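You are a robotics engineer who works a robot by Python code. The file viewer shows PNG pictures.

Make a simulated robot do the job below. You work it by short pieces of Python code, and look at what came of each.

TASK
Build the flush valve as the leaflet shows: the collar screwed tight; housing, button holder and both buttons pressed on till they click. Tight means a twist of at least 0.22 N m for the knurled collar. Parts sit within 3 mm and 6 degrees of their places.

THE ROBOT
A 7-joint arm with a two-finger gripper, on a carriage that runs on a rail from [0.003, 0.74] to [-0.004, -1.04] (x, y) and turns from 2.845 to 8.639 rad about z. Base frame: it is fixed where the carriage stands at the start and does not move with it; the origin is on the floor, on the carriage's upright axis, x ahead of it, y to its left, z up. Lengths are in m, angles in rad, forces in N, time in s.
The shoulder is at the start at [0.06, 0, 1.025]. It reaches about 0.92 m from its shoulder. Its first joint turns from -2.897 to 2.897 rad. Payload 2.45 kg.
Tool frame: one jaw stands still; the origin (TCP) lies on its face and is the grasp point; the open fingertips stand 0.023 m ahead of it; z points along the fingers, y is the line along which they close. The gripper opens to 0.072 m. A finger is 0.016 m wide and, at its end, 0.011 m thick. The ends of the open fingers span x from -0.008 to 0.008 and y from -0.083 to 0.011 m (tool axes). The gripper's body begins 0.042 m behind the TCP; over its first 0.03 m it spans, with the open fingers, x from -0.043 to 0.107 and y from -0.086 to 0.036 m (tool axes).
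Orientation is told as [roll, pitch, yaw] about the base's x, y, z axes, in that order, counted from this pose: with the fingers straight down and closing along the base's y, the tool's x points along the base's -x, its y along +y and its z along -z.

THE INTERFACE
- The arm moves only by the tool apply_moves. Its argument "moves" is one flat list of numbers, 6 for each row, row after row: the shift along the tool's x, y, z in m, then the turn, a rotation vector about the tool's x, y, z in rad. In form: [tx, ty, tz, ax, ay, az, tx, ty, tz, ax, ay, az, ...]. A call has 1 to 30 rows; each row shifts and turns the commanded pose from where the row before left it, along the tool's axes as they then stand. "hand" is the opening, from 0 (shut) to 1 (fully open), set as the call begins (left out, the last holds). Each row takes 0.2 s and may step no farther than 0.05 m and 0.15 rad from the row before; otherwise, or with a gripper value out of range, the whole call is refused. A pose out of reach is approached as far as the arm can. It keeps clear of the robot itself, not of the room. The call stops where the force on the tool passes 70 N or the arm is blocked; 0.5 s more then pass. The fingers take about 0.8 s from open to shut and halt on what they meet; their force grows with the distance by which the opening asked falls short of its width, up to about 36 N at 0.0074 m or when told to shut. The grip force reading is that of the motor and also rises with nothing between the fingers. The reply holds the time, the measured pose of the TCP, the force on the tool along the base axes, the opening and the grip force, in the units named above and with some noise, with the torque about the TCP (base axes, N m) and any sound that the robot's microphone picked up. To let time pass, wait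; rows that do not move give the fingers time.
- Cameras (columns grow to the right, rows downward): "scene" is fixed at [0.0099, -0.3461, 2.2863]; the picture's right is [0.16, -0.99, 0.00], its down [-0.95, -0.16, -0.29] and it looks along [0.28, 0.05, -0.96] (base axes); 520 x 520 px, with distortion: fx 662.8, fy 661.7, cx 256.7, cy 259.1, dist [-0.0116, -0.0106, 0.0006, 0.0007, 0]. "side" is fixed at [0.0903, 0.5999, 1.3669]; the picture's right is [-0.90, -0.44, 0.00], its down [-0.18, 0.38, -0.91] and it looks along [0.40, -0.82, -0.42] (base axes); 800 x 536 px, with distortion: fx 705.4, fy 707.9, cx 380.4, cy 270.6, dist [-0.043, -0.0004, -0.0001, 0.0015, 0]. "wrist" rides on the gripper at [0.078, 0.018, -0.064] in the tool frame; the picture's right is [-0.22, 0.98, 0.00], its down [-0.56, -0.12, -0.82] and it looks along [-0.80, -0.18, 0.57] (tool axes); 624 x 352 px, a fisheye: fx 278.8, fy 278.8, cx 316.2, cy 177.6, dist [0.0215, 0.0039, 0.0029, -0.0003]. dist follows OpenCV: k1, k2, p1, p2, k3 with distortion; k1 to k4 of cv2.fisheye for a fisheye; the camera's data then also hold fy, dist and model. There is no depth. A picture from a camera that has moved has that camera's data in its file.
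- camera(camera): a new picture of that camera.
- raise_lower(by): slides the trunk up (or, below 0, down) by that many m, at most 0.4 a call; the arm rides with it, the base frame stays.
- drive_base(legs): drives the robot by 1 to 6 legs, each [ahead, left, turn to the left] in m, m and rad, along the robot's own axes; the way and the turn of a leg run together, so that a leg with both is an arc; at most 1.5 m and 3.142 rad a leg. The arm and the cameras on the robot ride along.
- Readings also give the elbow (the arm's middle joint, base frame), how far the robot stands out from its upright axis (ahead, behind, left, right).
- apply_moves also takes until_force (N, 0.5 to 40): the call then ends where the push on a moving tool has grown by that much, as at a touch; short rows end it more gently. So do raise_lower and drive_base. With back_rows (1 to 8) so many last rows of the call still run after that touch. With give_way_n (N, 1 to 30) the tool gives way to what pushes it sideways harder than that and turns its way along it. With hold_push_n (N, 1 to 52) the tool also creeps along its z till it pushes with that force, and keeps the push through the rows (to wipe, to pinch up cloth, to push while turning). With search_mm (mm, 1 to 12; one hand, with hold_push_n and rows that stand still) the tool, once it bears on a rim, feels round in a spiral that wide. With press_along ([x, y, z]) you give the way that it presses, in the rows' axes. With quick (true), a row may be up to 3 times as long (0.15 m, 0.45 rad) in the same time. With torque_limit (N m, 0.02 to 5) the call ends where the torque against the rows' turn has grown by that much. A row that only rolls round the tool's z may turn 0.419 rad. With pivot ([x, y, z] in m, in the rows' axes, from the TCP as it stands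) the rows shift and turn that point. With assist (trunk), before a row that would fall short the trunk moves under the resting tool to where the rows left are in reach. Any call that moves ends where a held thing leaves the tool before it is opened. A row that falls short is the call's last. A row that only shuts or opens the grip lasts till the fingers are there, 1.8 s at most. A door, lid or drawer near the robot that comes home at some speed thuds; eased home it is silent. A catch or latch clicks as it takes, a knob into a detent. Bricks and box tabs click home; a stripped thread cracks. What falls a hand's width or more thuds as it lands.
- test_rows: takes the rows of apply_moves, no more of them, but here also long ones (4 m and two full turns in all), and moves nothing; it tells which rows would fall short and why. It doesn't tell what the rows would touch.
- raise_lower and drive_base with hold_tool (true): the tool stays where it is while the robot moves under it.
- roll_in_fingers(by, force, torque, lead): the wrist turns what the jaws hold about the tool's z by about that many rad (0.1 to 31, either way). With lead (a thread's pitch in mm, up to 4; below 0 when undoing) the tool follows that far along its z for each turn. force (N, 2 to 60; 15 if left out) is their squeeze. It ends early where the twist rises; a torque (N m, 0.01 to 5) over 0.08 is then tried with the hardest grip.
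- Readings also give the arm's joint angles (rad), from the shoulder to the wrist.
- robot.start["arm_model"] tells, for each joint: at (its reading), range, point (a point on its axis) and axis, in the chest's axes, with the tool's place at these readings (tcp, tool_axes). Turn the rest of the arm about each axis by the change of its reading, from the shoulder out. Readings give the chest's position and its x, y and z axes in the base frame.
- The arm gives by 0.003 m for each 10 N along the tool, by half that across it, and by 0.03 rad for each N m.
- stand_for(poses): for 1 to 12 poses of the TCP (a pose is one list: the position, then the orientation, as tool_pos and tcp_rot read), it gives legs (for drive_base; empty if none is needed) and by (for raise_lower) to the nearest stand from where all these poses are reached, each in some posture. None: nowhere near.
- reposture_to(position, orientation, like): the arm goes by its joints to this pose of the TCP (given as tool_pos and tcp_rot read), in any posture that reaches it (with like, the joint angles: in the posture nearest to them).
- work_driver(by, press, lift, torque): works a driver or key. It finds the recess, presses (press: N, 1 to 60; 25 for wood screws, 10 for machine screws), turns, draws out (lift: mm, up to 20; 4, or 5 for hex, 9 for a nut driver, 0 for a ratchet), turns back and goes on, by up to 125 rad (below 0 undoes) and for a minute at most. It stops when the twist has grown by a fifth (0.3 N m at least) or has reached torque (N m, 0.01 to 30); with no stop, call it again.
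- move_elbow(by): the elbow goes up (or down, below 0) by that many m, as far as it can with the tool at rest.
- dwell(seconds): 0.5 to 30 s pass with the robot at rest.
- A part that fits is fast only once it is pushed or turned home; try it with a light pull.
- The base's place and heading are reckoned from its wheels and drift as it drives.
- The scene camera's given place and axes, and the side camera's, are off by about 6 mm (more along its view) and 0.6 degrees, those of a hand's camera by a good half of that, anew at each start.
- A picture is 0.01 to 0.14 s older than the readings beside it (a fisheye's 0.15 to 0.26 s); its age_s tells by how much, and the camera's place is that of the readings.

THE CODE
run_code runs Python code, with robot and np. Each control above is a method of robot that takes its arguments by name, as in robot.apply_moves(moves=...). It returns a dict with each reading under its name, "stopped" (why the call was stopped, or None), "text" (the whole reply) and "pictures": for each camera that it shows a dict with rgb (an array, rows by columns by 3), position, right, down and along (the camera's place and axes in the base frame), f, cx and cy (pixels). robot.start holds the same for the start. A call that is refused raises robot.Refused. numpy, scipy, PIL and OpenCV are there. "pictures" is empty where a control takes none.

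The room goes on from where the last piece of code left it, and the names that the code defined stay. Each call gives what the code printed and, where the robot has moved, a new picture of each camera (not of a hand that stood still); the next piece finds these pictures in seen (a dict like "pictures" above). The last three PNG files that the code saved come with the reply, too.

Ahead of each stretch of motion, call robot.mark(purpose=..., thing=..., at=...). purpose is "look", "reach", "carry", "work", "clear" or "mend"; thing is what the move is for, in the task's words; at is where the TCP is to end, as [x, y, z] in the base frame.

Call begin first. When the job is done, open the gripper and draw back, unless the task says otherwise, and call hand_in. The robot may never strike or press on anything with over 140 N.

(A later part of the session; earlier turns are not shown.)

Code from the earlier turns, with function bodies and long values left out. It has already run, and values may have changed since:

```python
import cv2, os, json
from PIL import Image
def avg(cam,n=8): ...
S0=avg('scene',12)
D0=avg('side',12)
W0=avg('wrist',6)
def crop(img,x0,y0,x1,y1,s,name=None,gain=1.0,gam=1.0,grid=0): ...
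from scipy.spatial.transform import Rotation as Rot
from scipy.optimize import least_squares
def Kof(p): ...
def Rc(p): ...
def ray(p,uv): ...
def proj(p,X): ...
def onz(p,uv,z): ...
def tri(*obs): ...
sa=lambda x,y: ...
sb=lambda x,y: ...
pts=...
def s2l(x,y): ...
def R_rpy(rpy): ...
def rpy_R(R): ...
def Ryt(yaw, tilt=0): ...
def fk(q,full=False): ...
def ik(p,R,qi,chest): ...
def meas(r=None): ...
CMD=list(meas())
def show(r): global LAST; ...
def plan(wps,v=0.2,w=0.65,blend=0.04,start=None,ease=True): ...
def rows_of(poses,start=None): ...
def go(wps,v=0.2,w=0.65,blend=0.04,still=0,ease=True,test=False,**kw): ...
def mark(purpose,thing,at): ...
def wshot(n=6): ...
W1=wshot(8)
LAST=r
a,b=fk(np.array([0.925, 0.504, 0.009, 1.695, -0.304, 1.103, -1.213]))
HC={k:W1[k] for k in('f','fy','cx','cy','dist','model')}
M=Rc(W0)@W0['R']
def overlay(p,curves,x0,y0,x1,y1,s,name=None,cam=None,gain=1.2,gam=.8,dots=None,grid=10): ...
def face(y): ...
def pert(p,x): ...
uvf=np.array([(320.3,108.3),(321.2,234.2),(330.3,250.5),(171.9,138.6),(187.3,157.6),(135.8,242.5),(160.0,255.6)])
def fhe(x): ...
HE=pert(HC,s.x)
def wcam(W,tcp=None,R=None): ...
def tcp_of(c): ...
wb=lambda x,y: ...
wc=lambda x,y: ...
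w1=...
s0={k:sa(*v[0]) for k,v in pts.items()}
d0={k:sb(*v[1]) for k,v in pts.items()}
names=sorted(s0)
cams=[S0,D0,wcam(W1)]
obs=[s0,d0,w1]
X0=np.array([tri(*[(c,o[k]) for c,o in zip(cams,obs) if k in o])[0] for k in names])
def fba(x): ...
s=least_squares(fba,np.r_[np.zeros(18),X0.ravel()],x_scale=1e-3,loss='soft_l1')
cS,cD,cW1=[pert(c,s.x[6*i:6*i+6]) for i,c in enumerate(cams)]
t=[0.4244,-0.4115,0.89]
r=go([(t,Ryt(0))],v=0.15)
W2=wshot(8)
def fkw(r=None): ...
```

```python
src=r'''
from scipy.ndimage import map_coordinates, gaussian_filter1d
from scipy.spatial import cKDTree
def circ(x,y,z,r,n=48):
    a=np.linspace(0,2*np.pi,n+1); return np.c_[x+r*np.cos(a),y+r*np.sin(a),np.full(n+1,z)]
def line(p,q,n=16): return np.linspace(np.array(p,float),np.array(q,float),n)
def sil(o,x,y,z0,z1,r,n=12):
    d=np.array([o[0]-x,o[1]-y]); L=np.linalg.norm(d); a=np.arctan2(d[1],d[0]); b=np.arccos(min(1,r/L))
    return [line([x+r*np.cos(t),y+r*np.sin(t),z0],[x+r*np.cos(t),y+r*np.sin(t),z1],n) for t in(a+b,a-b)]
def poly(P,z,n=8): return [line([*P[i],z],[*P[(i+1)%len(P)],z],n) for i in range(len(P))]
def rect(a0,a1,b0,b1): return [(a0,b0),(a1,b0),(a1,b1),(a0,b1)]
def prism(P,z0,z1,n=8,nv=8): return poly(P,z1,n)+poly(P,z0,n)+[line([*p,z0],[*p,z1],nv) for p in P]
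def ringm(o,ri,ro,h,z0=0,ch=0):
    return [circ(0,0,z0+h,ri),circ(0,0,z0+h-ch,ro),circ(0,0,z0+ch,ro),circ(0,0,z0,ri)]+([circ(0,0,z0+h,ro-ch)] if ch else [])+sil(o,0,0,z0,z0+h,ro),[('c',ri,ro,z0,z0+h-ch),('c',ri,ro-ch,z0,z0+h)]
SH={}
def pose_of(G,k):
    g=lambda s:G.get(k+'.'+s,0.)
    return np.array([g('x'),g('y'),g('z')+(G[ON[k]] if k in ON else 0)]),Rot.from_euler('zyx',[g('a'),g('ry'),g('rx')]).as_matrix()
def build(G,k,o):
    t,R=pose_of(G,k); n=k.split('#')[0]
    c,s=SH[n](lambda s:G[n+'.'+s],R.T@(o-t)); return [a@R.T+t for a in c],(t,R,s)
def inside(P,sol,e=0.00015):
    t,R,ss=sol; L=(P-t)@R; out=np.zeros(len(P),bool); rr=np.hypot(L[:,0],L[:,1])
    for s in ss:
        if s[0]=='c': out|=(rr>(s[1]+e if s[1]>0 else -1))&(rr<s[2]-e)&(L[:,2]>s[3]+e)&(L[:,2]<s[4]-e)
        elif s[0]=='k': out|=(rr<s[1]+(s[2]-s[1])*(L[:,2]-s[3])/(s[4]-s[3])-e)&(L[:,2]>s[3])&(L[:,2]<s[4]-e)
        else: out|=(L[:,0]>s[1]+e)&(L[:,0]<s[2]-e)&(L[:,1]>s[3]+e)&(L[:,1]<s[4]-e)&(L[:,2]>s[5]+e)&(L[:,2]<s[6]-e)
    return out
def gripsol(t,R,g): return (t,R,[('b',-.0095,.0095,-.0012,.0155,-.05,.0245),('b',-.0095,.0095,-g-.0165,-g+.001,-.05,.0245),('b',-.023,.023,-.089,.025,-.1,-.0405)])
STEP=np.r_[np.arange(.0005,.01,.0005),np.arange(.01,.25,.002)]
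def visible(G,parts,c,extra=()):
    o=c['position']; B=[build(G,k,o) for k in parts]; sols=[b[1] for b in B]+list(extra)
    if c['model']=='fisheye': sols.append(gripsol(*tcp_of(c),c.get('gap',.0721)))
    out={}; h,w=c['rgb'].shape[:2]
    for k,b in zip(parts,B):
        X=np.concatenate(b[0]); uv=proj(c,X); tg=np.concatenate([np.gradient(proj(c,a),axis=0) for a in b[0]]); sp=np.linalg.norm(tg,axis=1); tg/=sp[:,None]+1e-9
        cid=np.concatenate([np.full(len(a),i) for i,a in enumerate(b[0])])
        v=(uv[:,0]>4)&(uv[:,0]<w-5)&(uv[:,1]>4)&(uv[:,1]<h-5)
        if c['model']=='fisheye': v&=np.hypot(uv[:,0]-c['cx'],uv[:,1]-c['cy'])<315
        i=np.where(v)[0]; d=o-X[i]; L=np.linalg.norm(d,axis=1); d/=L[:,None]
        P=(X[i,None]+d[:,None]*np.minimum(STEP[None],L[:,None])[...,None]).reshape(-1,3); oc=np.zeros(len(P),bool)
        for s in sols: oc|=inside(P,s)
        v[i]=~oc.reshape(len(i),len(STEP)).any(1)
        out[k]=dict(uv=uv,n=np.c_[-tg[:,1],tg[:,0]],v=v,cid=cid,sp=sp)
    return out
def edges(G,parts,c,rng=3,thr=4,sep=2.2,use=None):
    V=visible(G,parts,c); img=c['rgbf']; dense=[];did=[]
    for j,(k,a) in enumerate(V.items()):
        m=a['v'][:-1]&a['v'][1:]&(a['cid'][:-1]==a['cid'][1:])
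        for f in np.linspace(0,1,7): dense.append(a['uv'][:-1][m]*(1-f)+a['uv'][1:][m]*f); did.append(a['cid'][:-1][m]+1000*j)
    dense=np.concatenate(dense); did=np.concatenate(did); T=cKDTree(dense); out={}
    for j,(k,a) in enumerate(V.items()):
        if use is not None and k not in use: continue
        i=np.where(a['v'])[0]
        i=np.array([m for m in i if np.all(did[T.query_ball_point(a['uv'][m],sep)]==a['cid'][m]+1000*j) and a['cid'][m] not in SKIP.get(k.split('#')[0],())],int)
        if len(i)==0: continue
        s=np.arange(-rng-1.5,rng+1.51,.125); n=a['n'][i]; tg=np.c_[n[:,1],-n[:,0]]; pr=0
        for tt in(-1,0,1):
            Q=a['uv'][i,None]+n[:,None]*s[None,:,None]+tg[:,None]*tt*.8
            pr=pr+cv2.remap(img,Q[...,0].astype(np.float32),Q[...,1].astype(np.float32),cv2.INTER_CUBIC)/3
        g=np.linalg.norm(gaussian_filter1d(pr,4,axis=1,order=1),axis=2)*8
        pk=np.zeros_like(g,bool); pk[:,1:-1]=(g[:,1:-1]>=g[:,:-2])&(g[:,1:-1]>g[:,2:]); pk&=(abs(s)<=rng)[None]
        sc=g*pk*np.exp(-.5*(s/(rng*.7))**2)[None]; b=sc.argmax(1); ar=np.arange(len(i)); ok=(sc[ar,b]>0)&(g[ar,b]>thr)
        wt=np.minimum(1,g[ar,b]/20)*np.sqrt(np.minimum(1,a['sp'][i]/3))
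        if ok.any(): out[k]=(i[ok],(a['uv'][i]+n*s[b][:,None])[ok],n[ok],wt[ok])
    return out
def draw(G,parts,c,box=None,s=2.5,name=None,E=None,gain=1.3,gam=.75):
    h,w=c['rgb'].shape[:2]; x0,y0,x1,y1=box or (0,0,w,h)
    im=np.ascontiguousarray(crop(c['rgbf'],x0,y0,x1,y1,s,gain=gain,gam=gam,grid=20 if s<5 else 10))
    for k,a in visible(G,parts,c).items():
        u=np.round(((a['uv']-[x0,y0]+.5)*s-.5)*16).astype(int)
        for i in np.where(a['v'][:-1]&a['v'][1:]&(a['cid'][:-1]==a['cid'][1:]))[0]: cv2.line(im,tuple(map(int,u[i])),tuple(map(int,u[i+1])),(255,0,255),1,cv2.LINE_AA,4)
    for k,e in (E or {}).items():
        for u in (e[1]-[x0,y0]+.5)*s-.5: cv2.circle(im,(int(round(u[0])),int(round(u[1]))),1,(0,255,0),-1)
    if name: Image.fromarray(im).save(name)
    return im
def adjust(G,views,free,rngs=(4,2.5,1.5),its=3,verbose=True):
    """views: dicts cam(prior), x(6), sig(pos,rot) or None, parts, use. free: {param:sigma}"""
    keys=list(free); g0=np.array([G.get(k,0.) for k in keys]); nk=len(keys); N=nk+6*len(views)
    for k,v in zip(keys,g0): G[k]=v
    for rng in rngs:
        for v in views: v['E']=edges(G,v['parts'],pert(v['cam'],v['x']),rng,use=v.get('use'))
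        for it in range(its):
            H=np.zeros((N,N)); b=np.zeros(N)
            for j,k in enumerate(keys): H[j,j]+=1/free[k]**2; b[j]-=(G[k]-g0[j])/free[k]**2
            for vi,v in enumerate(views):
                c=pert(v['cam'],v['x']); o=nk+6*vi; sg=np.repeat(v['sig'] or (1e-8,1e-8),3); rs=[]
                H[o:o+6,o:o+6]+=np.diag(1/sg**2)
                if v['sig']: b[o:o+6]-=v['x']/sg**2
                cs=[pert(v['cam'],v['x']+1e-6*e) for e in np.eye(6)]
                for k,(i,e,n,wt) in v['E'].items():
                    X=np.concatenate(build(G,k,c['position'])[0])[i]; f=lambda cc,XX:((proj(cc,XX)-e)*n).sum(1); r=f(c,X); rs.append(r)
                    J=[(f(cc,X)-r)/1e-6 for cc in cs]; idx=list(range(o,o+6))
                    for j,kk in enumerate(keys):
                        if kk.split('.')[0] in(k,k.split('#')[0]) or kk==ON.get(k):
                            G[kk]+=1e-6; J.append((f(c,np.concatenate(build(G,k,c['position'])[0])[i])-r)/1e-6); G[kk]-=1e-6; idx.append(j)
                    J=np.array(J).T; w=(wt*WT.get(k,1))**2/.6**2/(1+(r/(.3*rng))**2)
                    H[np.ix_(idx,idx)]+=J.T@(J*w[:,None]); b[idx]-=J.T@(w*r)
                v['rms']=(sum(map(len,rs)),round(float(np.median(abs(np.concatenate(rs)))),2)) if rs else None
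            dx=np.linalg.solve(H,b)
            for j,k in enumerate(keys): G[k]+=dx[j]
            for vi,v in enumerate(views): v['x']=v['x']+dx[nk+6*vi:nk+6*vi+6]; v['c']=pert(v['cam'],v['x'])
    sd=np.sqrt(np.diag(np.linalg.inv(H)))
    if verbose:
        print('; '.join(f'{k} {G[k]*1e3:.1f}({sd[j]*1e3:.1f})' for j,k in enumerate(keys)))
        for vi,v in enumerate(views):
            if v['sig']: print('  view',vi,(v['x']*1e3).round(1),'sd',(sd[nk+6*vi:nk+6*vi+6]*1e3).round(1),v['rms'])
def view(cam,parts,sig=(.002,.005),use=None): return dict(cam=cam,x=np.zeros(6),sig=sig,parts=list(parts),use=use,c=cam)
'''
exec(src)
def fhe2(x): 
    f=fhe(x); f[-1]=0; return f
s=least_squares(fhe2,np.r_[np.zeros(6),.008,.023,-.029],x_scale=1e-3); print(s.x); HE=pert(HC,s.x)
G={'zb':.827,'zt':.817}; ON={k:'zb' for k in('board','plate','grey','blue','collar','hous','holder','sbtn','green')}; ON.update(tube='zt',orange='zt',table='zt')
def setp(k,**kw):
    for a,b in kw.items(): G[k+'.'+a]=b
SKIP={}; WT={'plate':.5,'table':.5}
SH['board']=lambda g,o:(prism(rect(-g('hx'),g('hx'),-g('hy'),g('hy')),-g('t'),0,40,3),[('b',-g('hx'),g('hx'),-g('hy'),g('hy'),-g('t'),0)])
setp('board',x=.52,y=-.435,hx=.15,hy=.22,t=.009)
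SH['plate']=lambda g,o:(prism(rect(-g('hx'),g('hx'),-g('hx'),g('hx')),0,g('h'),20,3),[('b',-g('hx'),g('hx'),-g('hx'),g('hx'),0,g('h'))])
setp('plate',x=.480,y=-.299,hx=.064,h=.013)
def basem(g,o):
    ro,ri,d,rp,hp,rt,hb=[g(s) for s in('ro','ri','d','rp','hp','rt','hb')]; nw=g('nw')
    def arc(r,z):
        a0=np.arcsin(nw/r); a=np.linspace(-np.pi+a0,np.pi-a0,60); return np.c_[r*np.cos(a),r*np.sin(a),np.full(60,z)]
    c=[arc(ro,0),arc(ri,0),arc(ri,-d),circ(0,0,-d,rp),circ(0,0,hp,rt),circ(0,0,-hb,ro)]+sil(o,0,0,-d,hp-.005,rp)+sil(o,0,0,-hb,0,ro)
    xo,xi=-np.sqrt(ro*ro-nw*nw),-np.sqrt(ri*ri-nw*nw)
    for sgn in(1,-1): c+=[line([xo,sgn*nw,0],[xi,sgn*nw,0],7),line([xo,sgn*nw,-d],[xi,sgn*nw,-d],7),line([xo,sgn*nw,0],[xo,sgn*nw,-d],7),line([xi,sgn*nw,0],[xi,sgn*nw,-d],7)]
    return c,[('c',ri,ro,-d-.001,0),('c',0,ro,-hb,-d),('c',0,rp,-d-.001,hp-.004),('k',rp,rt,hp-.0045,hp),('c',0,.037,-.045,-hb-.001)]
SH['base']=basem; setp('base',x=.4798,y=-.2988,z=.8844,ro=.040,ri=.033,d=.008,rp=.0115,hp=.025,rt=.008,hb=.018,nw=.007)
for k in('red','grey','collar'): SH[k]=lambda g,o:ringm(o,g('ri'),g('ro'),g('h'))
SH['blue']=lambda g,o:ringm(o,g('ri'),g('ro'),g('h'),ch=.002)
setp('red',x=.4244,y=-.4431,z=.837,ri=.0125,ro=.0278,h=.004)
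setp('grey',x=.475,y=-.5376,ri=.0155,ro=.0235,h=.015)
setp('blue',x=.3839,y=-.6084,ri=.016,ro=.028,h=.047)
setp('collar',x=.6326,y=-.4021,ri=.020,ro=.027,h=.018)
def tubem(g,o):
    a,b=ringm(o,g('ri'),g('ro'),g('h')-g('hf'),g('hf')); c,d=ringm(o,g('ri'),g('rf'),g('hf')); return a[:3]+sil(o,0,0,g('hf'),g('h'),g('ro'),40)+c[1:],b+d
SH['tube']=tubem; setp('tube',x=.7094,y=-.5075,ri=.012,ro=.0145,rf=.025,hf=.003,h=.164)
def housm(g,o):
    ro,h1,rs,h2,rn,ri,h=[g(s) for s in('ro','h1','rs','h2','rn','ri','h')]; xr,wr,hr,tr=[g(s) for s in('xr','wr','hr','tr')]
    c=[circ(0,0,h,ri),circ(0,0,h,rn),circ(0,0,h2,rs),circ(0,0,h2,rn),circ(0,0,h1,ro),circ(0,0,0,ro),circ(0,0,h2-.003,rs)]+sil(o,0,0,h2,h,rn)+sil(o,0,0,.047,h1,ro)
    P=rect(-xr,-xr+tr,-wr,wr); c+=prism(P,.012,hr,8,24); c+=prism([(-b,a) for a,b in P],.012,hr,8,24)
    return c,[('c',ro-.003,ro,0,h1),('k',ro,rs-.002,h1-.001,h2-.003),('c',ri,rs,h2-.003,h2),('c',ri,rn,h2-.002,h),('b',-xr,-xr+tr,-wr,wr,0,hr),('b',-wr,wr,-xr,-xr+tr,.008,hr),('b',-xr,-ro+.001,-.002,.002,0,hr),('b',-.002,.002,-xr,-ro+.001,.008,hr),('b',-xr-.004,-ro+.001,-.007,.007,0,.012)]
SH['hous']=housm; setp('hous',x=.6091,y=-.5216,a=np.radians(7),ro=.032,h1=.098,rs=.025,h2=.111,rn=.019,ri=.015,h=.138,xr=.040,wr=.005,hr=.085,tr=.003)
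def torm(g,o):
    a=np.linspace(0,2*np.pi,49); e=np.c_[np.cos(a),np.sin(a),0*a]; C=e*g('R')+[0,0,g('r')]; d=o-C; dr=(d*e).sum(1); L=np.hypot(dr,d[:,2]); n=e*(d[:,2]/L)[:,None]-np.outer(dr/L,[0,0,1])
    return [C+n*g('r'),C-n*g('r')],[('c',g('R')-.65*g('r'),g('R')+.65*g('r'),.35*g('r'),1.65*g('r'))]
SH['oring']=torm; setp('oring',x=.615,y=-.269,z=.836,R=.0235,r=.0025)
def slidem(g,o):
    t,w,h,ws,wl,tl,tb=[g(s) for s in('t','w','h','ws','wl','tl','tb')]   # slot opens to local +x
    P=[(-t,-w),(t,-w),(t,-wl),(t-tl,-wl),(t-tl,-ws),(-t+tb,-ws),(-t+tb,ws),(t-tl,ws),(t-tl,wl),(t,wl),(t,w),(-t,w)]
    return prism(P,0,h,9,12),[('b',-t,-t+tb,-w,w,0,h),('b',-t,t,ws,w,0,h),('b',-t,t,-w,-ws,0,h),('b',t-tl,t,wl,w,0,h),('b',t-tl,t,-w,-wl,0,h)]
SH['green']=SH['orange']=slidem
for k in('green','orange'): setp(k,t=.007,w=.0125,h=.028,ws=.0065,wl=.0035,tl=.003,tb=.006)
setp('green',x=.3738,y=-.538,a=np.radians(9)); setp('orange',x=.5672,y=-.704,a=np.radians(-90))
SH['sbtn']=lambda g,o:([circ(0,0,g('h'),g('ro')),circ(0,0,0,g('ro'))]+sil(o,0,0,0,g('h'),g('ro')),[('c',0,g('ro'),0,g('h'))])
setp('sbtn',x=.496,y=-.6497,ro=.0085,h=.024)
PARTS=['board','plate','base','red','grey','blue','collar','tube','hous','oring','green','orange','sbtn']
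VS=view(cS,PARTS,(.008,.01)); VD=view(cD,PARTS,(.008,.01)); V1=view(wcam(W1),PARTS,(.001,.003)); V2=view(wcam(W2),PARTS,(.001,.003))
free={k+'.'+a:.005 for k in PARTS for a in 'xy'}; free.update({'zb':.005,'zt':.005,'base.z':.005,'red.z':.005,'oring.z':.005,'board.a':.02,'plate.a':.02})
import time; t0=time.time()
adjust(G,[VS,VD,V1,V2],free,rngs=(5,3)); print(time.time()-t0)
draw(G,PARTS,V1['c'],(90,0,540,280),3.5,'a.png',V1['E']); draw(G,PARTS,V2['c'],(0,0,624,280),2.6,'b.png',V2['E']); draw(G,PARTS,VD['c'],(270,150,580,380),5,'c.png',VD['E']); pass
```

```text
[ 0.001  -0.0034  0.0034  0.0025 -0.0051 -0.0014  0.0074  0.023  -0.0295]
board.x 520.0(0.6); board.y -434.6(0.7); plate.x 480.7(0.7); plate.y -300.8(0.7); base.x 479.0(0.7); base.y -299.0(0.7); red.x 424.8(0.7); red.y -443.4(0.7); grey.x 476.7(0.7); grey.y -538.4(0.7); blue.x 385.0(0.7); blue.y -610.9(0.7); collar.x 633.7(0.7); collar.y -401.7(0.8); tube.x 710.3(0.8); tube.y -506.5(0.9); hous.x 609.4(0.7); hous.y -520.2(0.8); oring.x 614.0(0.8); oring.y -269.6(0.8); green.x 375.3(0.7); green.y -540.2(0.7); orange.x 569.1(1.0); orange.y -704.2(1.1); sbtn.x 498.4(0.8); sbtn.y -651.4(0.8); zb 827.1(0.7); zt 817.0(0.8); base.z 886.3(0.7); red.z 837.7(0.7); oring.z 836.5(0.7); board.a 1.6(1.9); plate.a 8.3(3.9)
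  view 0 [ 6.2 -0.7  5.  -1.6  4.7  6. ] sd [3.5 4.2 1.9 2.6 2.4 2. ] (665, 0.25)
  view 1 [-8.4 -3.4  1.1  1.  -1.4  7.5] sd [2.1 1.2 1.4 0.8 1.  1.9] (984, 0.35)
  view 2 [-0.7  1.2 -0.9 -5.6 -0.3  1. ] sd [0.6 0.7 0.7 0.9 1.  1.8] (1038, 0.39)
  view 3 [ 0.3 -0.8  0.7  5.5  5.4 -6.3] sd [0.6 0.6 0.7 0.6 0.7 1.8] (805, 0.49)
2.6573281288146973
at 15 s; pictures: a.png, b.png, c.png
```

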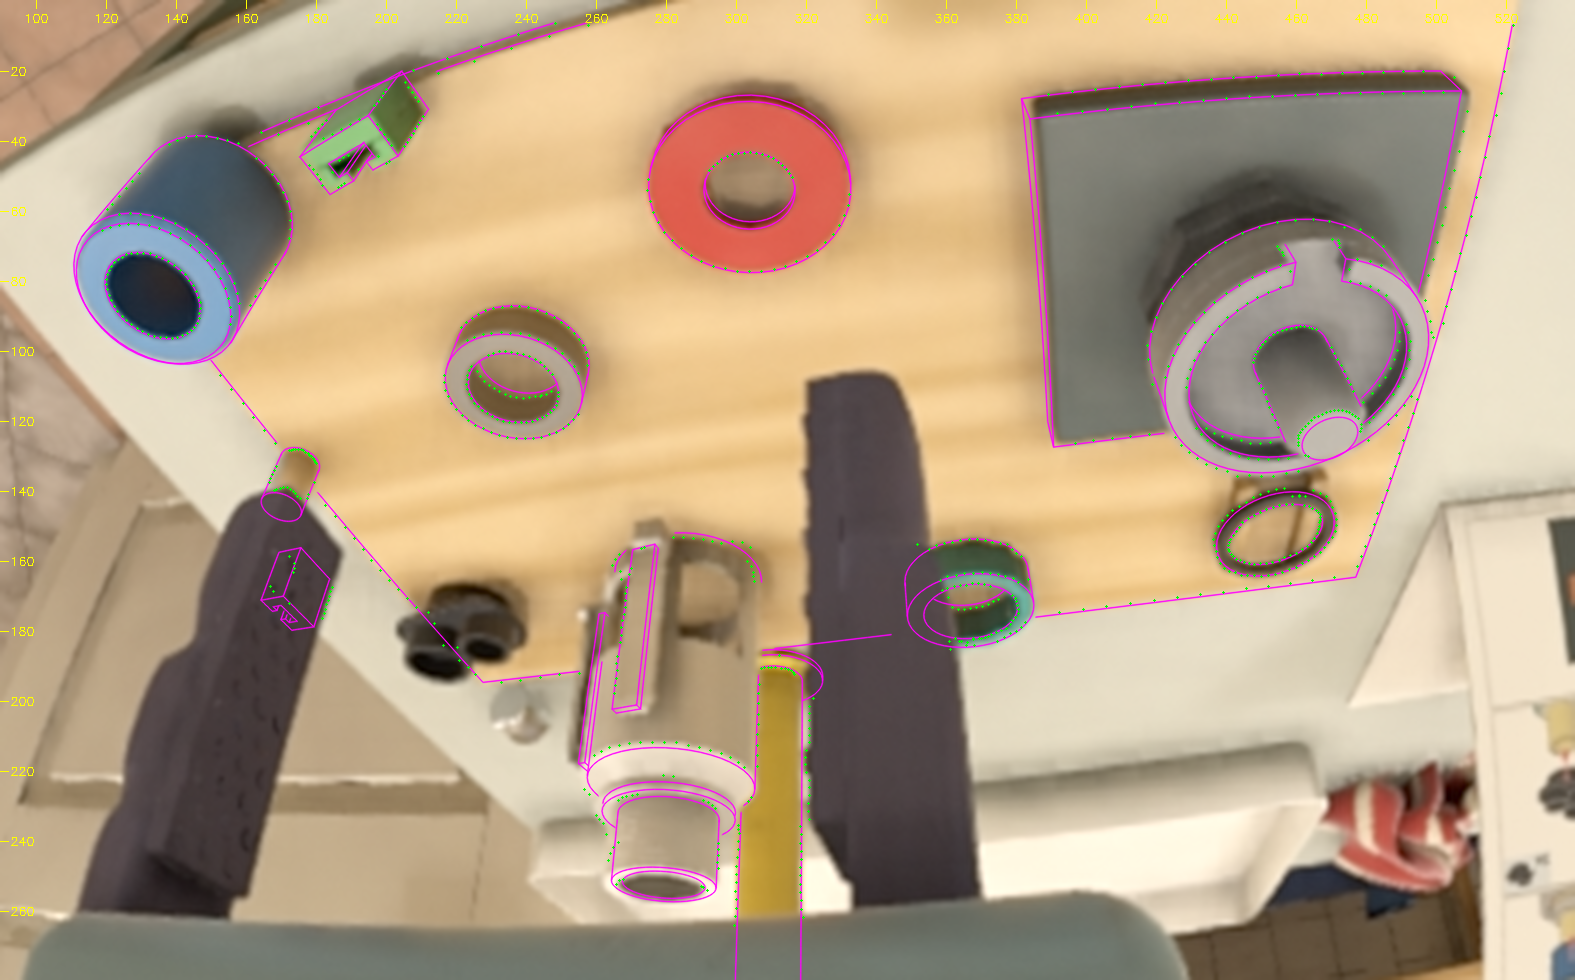

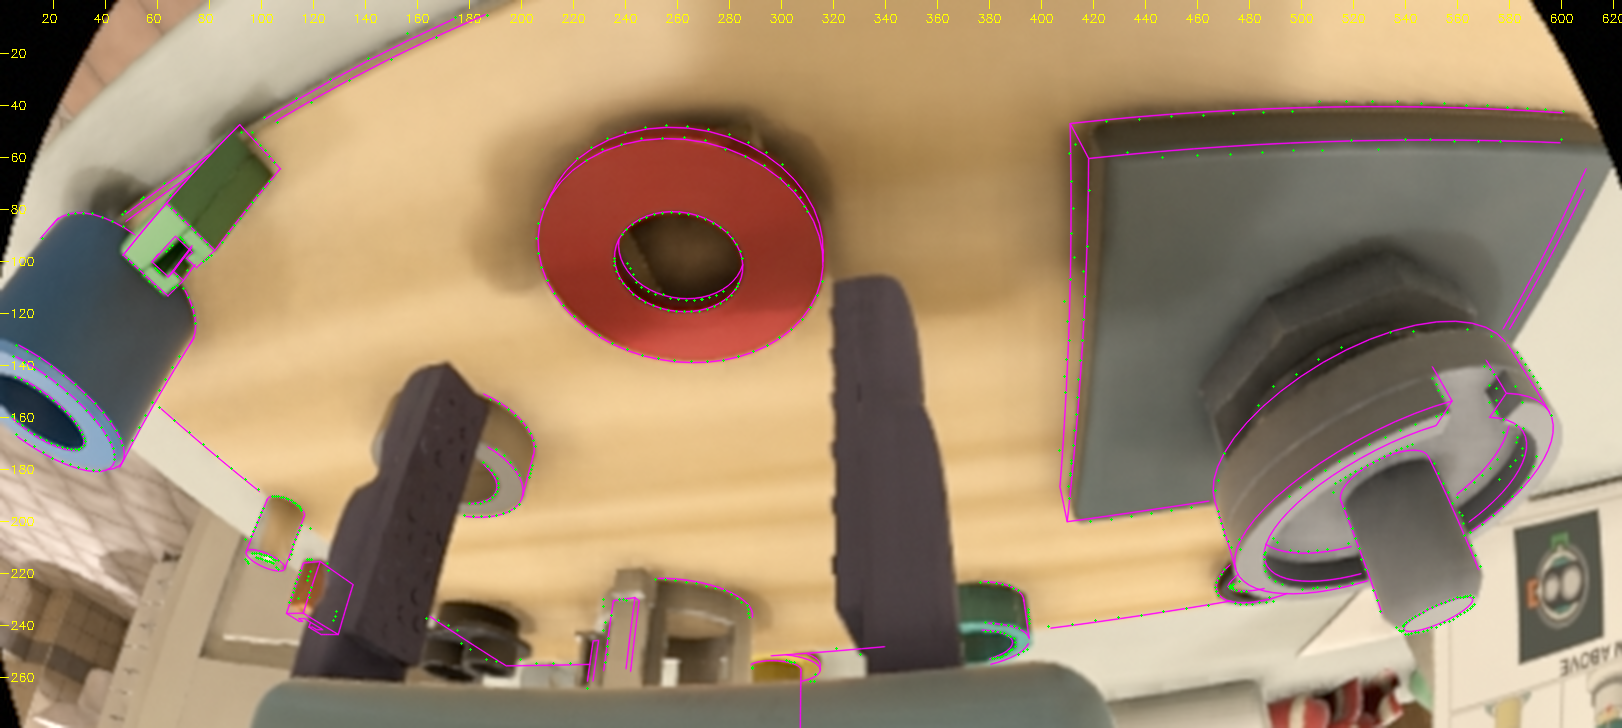

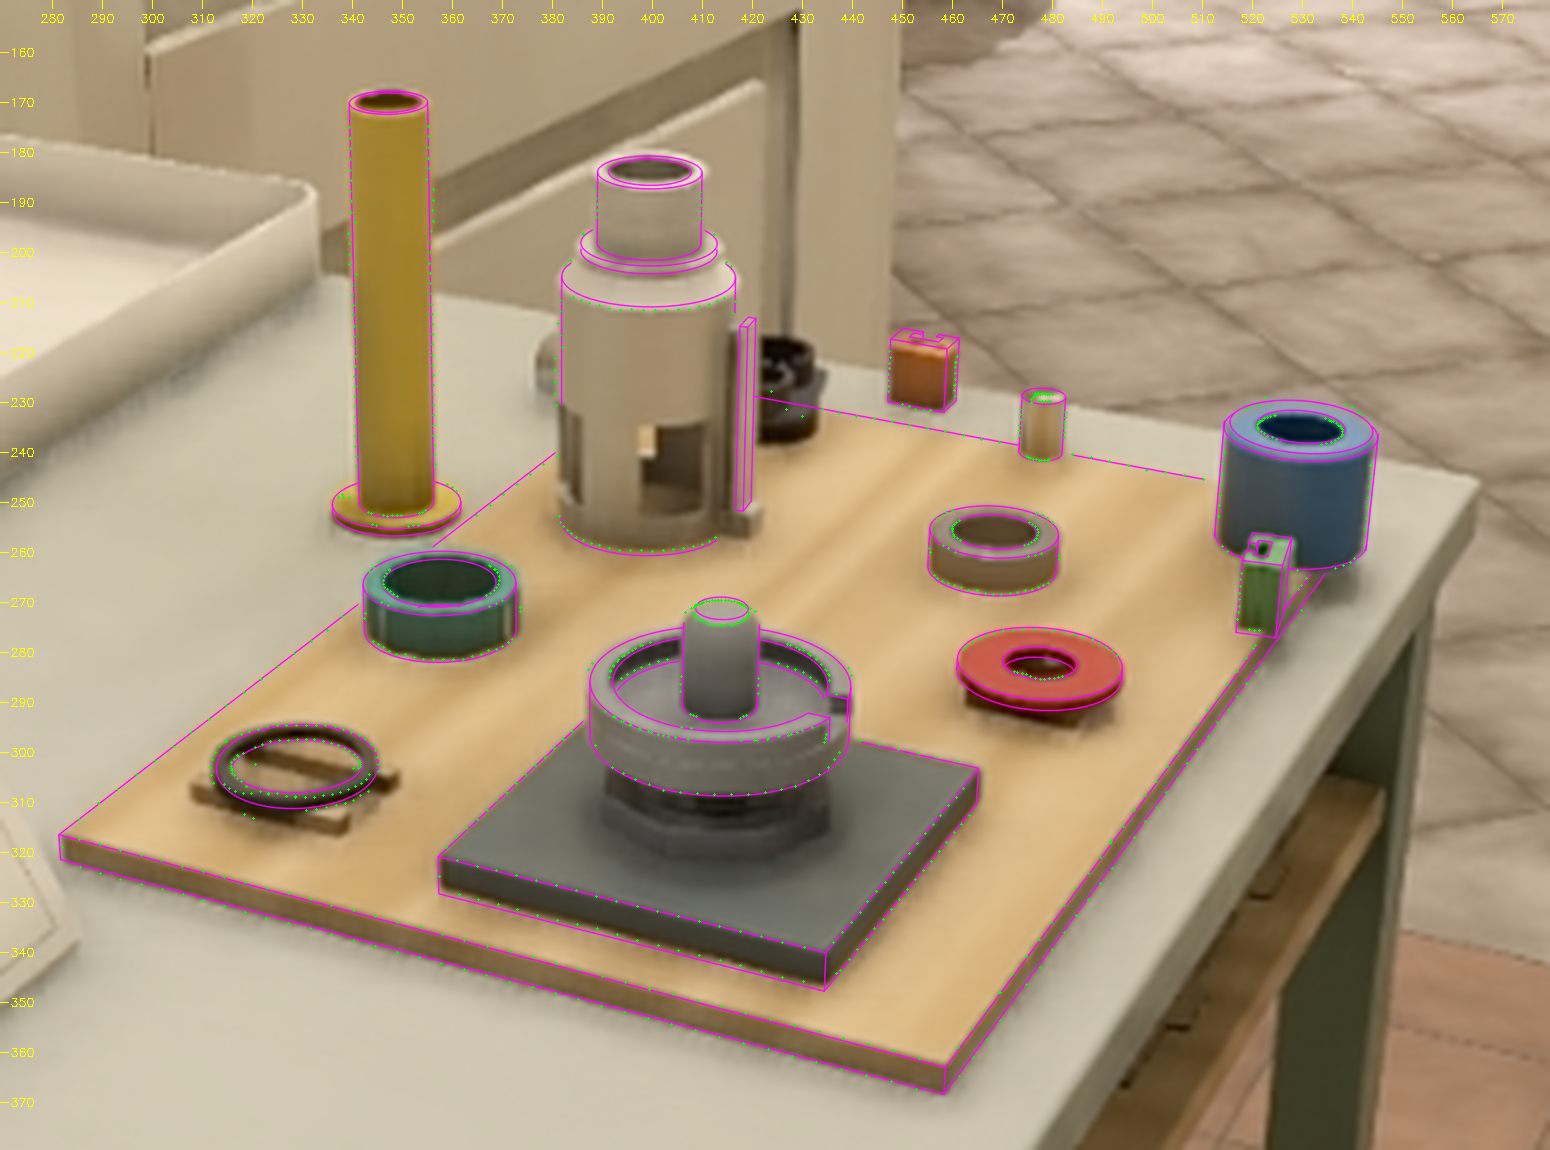

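```python
src=src.replace("""    if c['model']=='fisheye': sols.append(gripsol(*tcp_of(c),c.get('gap',.0721)))\n""","")
src=src.replace("""        v[i]=~oc.reshape(len(i),len(STEP)).any(1)\n""","""        v[i]=~oc.reshape(len(i),len(STEP)).any(1)
        if c['model']=='fisheye':
            st=np.arange(.05,.18,.002); P=(o-d[:,None]*np.minimum(st[None],L[:,None])[...,None]).reshape(-1,3)
            v[i]&=~inside(P,gripsol(*tcp_of(c),c.get('gap',.0721))).reshape(len(i),len(st)).any(1)\n""")
_sh=SH; exec(src); SH.update(_sh)
def platem(g,o):
    hx,h,rc=g('hx'),g('h'),g('rc'); c=[]
    for e in np.array([(1,0,0),(0,1,0),(-1,0,0),(0,-1,0)],float):
        t=np.array([-e[1],e[0],0]); near=o@e>hx; C=e*(hx-rc)+[0,0,rc if near else h-rc]; d=o-C; dr,dz=d@e,d[2]; n=(e*dz-np.array([0,0,dr]))/np.hypot(dr,dz)
        c.append(line(C+n*rc-t*(hx-.006),C+n*rc+t*(hx-.006),24))
    return c,[('b',-hx+.001,hx-.001,-hx+.001,hx-.001,.002,h-.001)]
SH['plate']=platem; setp('plate',rc=.002,x=.4795,y=-.299,a=0,hx=.0635,h=.014); WT['plate']=.8
SKIP['board']=(4,5,6,7,8,9,10,11)
def rrect(hx,hy,r,z,n=6):
    P=[]
    for (sx,sy,a0) in((1,1,0),(-1,1,90),(-1,-1,180),(1,-1,270)):
        a=np.radians(np.linspace(a0,a0+90,n)); A=np.c_[sx*(hx-r)+r*np.cos(a),sy*(hy-r)+r*np.sin(a),np.full(n,z)]
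        if P: P.append(line(P[-1][-1],A[0],10)[1:-1])
        P.append(A)
    P.append(line(P[-1][-1],P[0][0],10)[1:]); return np.concatenate(P)
def holdm(g,o):  # large cup toward local +y
    r0,h0,h1,h2,hx,hy,rc,yl,ys,rl,rs,w=[g(s) for s in('r0','h0','h1','h2','hx','hy','rc','yl','ys','rl','rs','w')]
    c=[circ(0,yl,h2,rl),circ(0,yl,h2,rl+w),circ(0,ys,h2,rs),circ(0,ys,h2,rs+w),rrect(hx,hy,rc,h1),rrect(hx,hy,rc,h0),circ(0,0,0,r0),circ(0,yl,h1,rl+w),circ(0,ys,h1,rs+w),circ(0,yl,h1,rl),circ(0,ys,h1,rs)]+sil(o,0,0,0,h0,r0)+sil(o,0,yl,h1,h2,rl+w)+sil(o,0,ys,h1,h2,rs+w)
    return c,[('c',0,r0,0,h0+.001),('b',-hx,hx,-hy+rc*.8,hy-rc*.8,h0,h1),('b',-hx+rc*.8,hx-rc*.8,-hy,hy,h0,h1),('b',-hx+rc*.3,hx-rc*.3,-hy+rc*.3,hy-rc*.3,h0,h1),('o',rl,rl+w,h1-.001,h2,0,yl),('o',rs,rs+w,h1-.001,h2,0,ys)]
src=src.replace("        elif s[0]=='k'","        elif s[0]=='o':\n            r2=np.hypot(L[:,0]-s[5],L[:,1]-s[6]); out|=(r2>s[1]+e)&(r2<s[2]-e)&(L[:,2]>s[3]+e)&(L[:,2]<s[4]-e)\n        elif s[0]=='k'")
_sh=SH; exec(src); SH.update(_sh)
SH['holder']=holdm
sc=lambda x,y:(345+x/11-.5,160+y/11-.5)
print(onz(VS['c'],[sc(718,583),sc(862,573)],.857),tri((VS['c'],sc(718,583)),(V1['c'],wb(693,927))),tri((VS['c'],sc(862,573)),(V1['c'],wb(624,948))))
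setp('holder',x=.5915,y=-.6215,a=np.radians(194),r0=.018,h0=.016,h1=.020,h2=.030,hx=.018,hy=.031,rc=.010,yl=.0125,ys=-.0165,rl=.013,rs=.009,w=.003)
setp('hous',a=np.radians(4),xr=.041); setp('green',h=.026,t=.0065); setp('orange',h=.026,t=.0065); setp('base',ri=.034)
PARTS.append('holder')
for v in(VS,VD,V1,V2): v['parts']=list(PARTS)
free={k:(.03 if k.endswith('.a') else .003) for k in G if k not in('board.t',)}; free['base.a']=.01; free['holder.a']=.1; free['orange.a']=.1;free['green.a']=.1
for k in('green','orange'):
    for a in('ws','wl','tl','tb','t','w','h'): free[k+'.'+a]=.0004
adjust(G,[VS,VD,V1,V2],free,rngs=(4,3,2,1.5))
draw(G,PARTS,V1['c'],(90,0,540,280),3.5,'a.png',V1['E']); draw(G,PARTS,V2['c'],(0,0,624,280),2.6,'b.png',V2['E']); draw(G,PARTS,VS['c'],(220,120,465,325),6,'c.png',VS['E'],gain=1); print(tcp_of(V1['c'])[0],tcp_of(V2['c'])[0])
```

```text
[[ 0.6005 -0.6091  0.857 ]
 [ 0.608  -0.6387  0.857 ]] (array([ 0.6004, -0.6093,  0.8568]), [array([0.1, 0.1]), array([0.2, 0.1])]) (array([ 0.6081, -0.6392,  0.8561]), [array([0.1, 0.1]), array([0.2, 0.1])])
zb 829.1(0.8); zt 817.3(1.2); board.x 519.4(0.6); board.y -433.2(0.6); board.hx 148.9(0.4); board.hy 219.2(0.5); plate.x 479.5(0.7); plate.y -298.2(0.7); plate.hx 65.1(0.3); plate.h 15.5(0.4); base.x 479.6(0.6); base.y -298.3(0.6); base.z 887.7(0.7); base.ro 40.8(0.1); base.ri 34.1(0.1); base.d 7.6(0.1); base.rp 11.9(0.1); base.hp 23.1(0.1); base.rt 9.0(0.2); base.hb 17.5(0.1); base.nw 9.3(0.2); red.x 424.9(0.6); red.y -443.3(0.6); red.z 837.7(0.9); red.ri 12.5(0.1); red.ro 27.7(0.1); red.h 4.4(0.4); grey.x 476.3(0.6); grey.y -537.7(0.6); grey.ri 16.0(0.1); grey.ro 23.7(0.1); grey.h 13.9(0.2); blue.x 385.1(0.6); blue.y -608.9(0.7); blue.ri 15.6(0.1); blue.ro 27.3(0.1); blue.h 45.8(0.2); collar.x 633.0(0.8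); collar.y -401.5(0.7); collar.ri 20.8(0.3); collar.ro 27.4(0.3); collar.h 17.7(0.3); tube.x 709.8(1.0); tube.y -506.1(0.8); tube.ri 12.0(3.0); tube.ro 14.9(0.2); tube.rf 25.4(0.7); tube.hf 4.6(1.0); tube.h 164.0(3.0); hous.x 610.4(0.8); hous.y -521.3(0.7); hous.a 64.9(12.0); hous.ro 33.3(0.2); hous.h1 94.6(0.3); hous.rs 27.0(0.8); hous.h2 108.1(0.5); hous.rn 20.7(0.3); hous.ri 15.7(0.3); hous.h 136.9(0.5); hous.xr 41.1(0.8); hous.wr 5.3(0.9); hous.hr 85.0(3.0); hous.tr 4.0(0.5); oring.x 614.5(0.8); oring.y -268.5(0.8); oring.z 836.8(0.8); oring.R 24.2(0.1); oring.r 3.0(0.1); green.t 7.0(0.1); green.w 12.6(0.2); green.h 25.8(0.2); green.ws 6.6(0.4); green.wl 3.5(0.4); green.tl 3.0(0.4); green.tb 6.5(0.3); orange.t 6.5(0.4); orange.w 12.5(0.3); orange.h 26.0(0.4); orange.ws 6.5(0.4); orange.wl 3.5(0.4); orange.tl 3.0(0.4); orange.tb 6.0(0.4); green.x 375.6(0.6); green.y -540.4(0.7); green.a 126.1(12.2); orange.x 569.0(1.0); orange.y -703.9(1.2); orange.a -1570.3(87.0); sbtn.x 497.9(0.8); sbtn.y -649.7(0.9); sbtn.ro 8.6(0.2); sbtn.h 24.9(0.4); board.a 0.7(2.0); plate.a -1.3(2.8); plate.rc 5.5(0.8); holder.x 597.7(1.4); holder.y -622.9(1.1); holder.a 3362.3(62.5); holder.r0 14.3(1.0); holder.h0 15.3(1.0); holder.h1 18.8(0.9); holder.h2 29.2(0.8); holder.hx 19.2(1.3); holder.hy 31.9(2.0); holder.rc 10.5(2.7); holder.yl 12.1(1.9); holder.ys -15.5(2.0); holder.rl 14.0(1.5); holder.rs 11.1(1.7); holder.w 4.2(1.3); base.a -0.6(4.9)
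  view 0 [ 5.9 -1.8  2.5  0.1  3.8  4.5] sd [3.7 3.9 3.6 2.5 2.6 2. ] (846, 0.13)
  view 1 [-4.3 -4.1 -0.2 -0.1 -0.5  5.2] sd [2.3 2.7 1.8 0.9 1.1 2. ] (842, 0.13)
  view 2 [-0.8 -0.2 -0.1  0.3 -1.   3. ] sd [0.6 0.6 0.7 1.  1.1 1.7] (991, 0.13)
  view 3 [ 0.1 -0.5 -0.4  0.6 -2.2 -6.5] sd [0.6 0.6 0.6 0.6 0.8 1.7] (844, 0.13)
[ 0.3709 -0.4148  1.0217] [ 0.424  -0.4115  0.8884]
at 15 s; pictures: a.png, b.png, c.png
```

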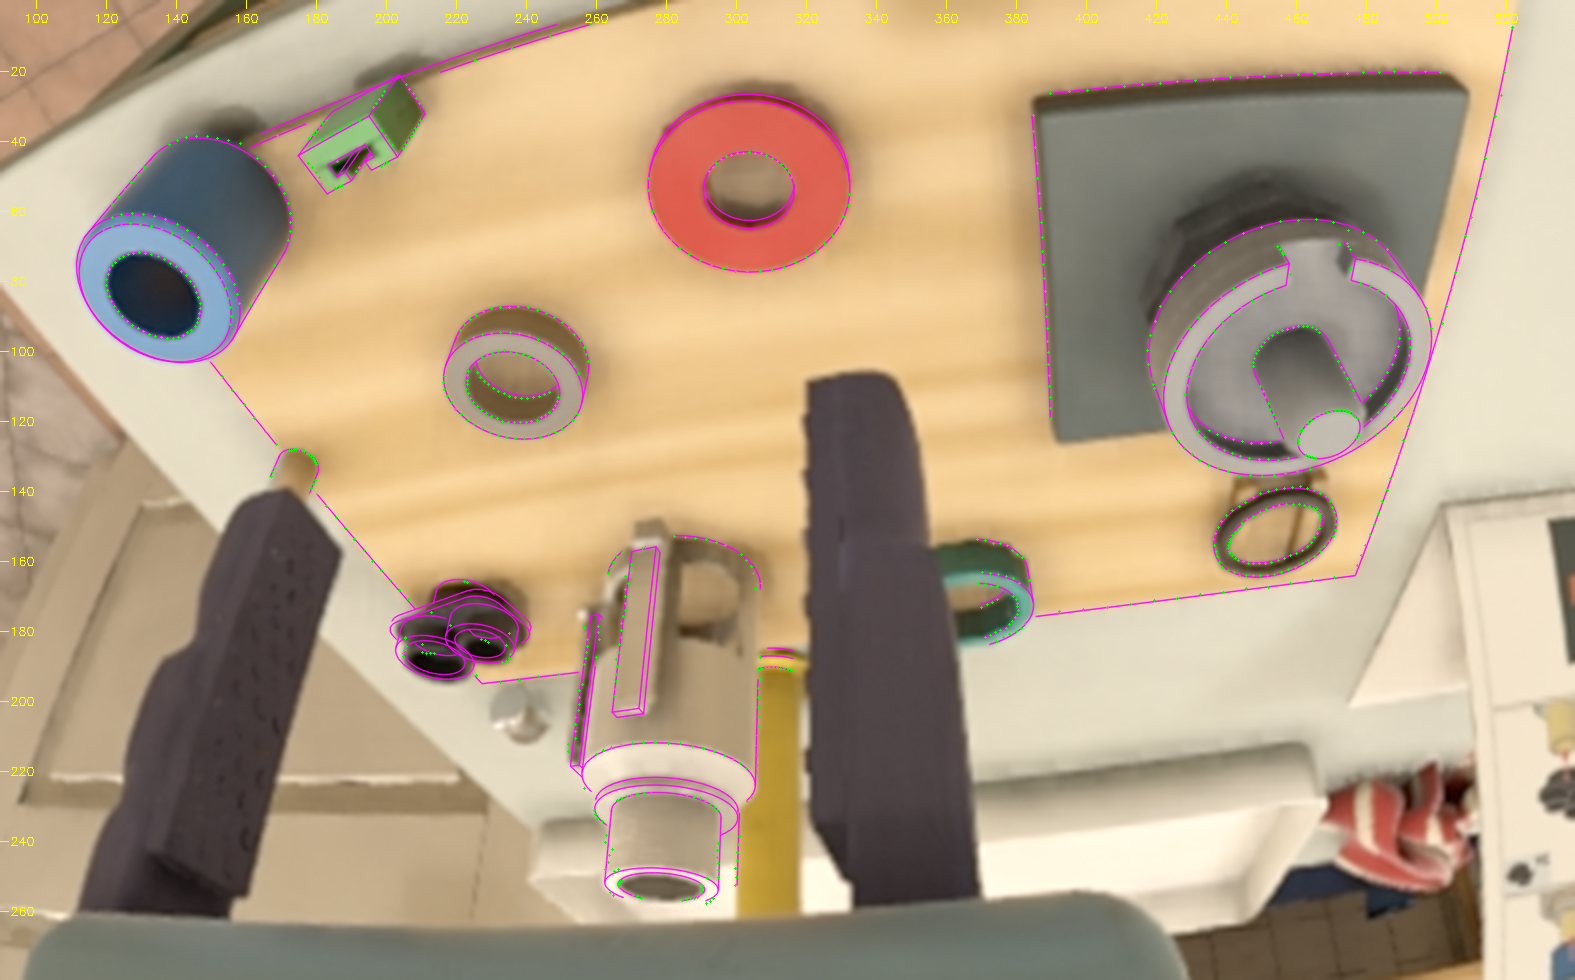

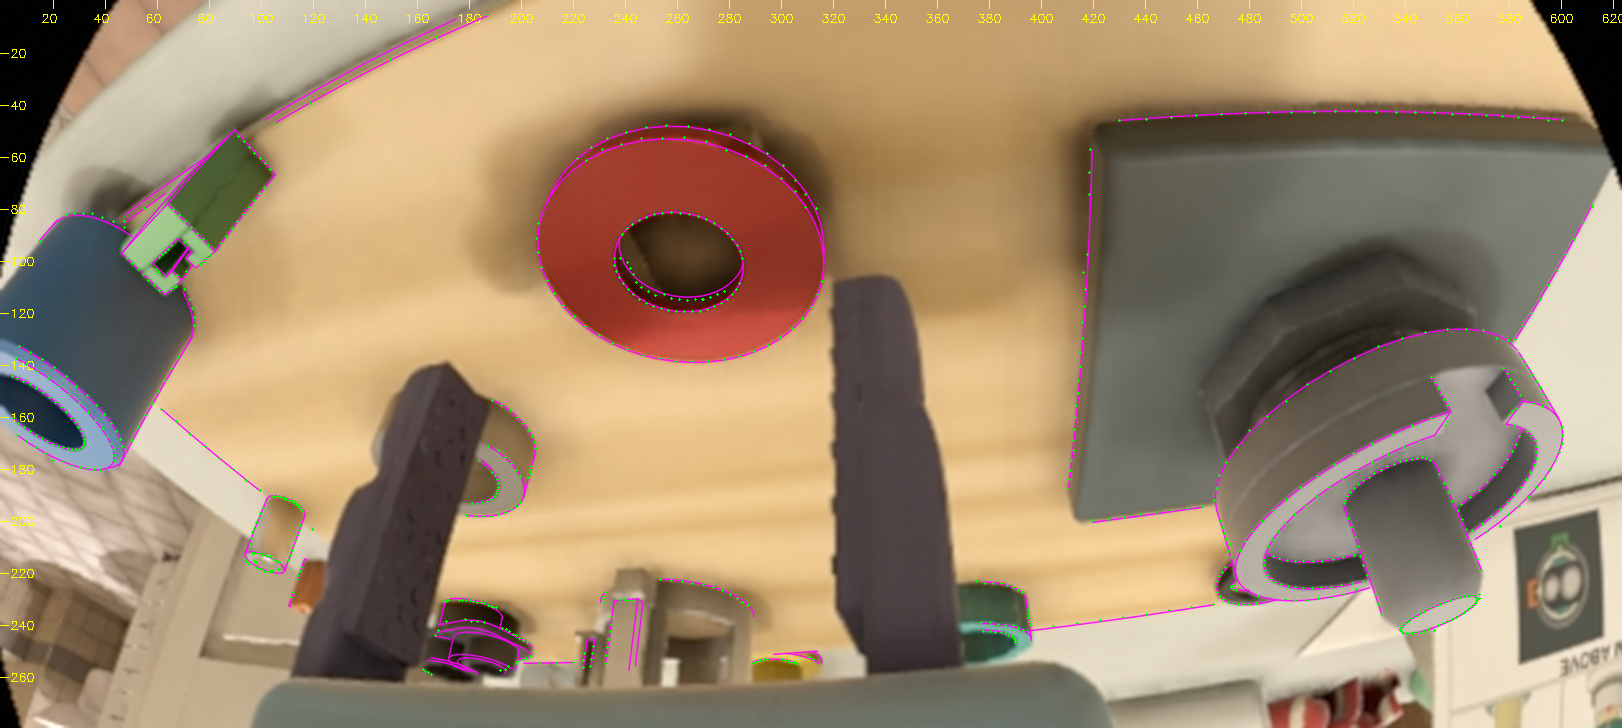

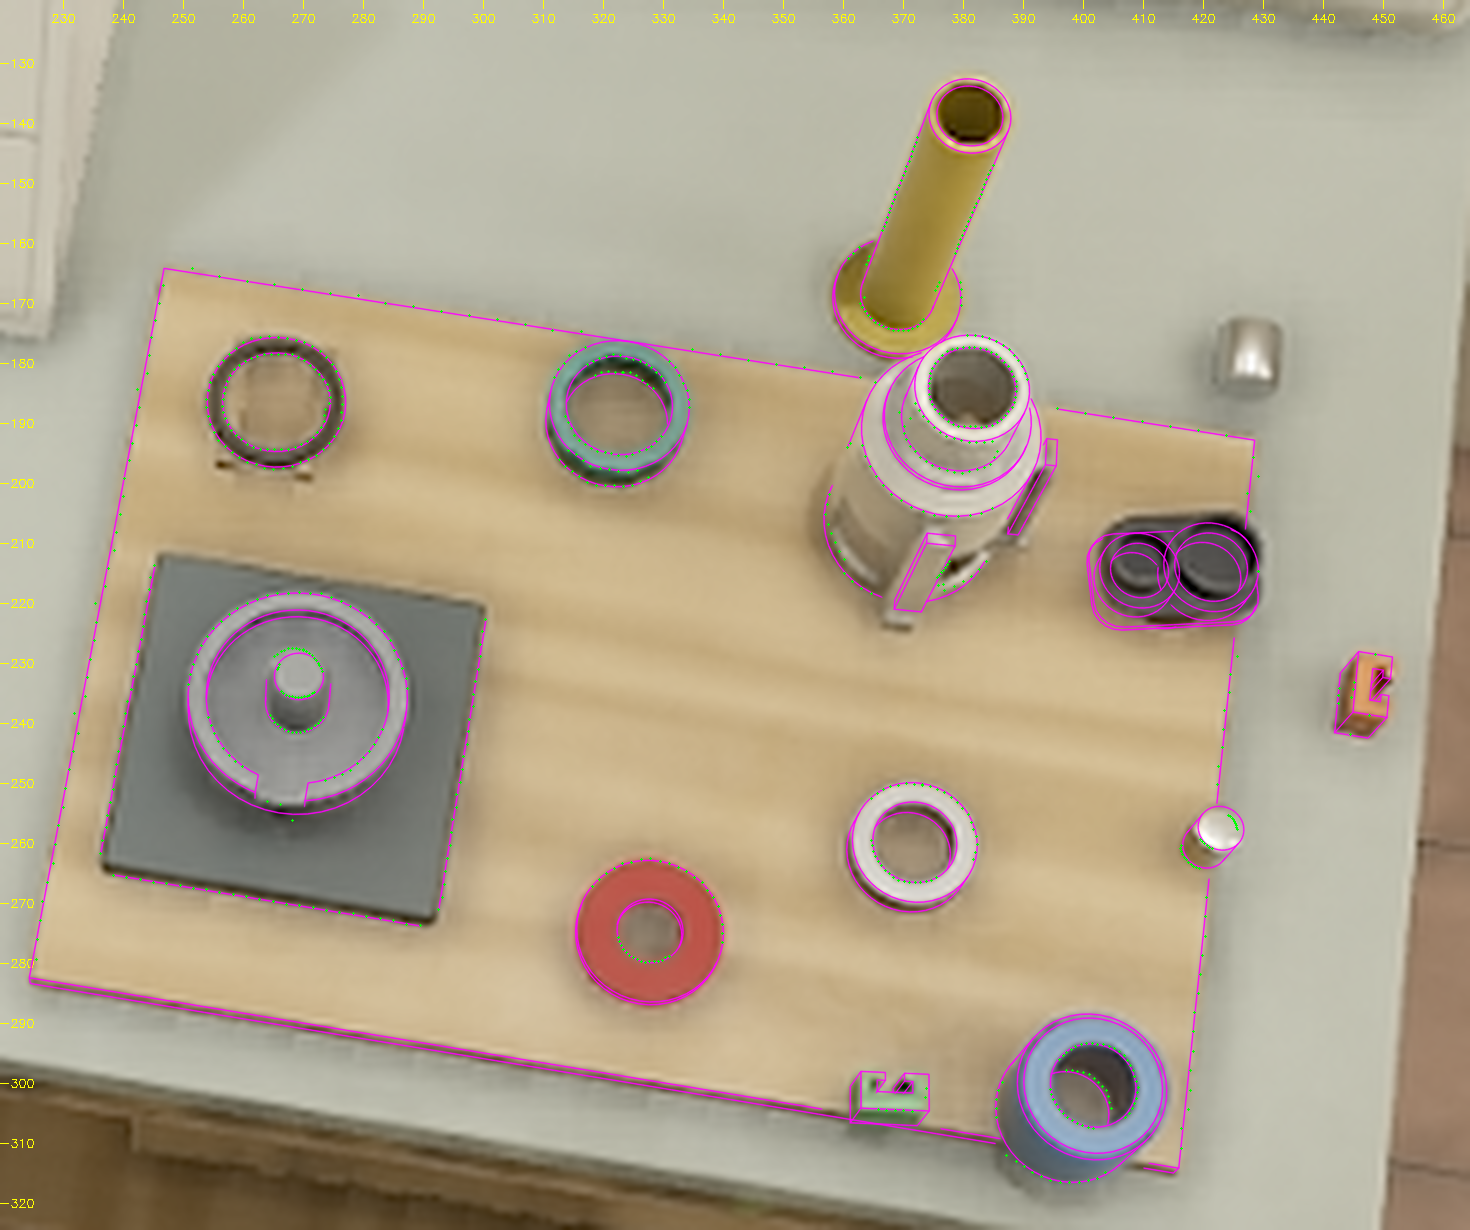

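```python
def rebase(v):
    p,R=tcp_of(v['c']); m,Rm=meas()
    print('vision tcp',p,'vis-cmd mm',((p-CMD[0])*1e3).round(1),'deg',np.degrees(Rot.from_matrix(R@CMD[1].T).as_rotvec()).round(2),'vis-meas',((p-m)*1e3).round(1),np.degrees(Rot.from_matrix(R@Rm.T).as_rotvec()).round(2))
    CMD[:]=[p,R]
def grip(width,n=1):
    r=robot.apply_moves(moves=[0.]*6*n,hand=float(np.clip(width/.072,0,1))); show(r); return r
setp('holder',x=.6046,y=-.6255,a=np.radians(194.4),r0=.018,h0=.015,h1=.0185,h2=.0275,hx=.018,hy=.031,rc=.012,yl=.014,ys=-.0168,rl=.013,rs=.009,w=.0025)
rebase(V2)
mark('reach','red seal',[.4249,-.4152,.8585])
go([([.4249,-.4128,.861],Ryt(0)),([.4249,-.4152,.8585],None)],v=.05,blend=.003,hand=.064/.072)
grip(.0505)
W3=wshot()
```

```text
vision tcp [ 0.424  -0.4115  0.8884] vis-cmd mm [-0.4  0.  -1.6] deg [ 0.09  0.04 -0.14] vis-meas [ 0.1 -1.  -0.2] [ 0.03 -0.13 -0.37]
tool_pos: [0.4253, -0.4151, 0.859] | tcp_rot: [0.003, 0.003, 0.004] | wrist_force: [0.4, 0.2, 0.0] | moment: [0.0, 0.02, -0.02] | finger_gap: 0.0642 | grasp_force: 0.0 | joint angles: [0.23, 0.578, 0.087, 2.309, -0.258, 0.304, -0.068] | joints allow a turn about the tool's z of: [5.76, -3.665] | chest position: [-0.0029, -0.3545, 1.0249]
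   meas-cmd mm [0.4 0.1 0.5] deg [0.17 0.17 0.23]
tool_pos: [0.4254, -0.4151, 0.8589] | tcp_rot: [0.003, 0.003, 0.004] | wrist_force: [0.0, 0.6, 0.3] | mean force: [-0.15, 0.11, -0.28] | moment: [0.03, 0.01, 0.03] | finger_gap: 0.0547 | grasp_force: 21.1 | joint angles: [0.232, 0.578, 0.087, 2.309, -0.258, 0.304, -0.068] | joints allow a turn about the tool's z of: [5.76, -3.665] | chest position: [-0.0028, -0.3544, 1.0249]
   meas-cmd mm [0.5 0.1 0.4] deg [0.17 0.17 0.23]
at 17 s; pictures: scene, wrist, side
```

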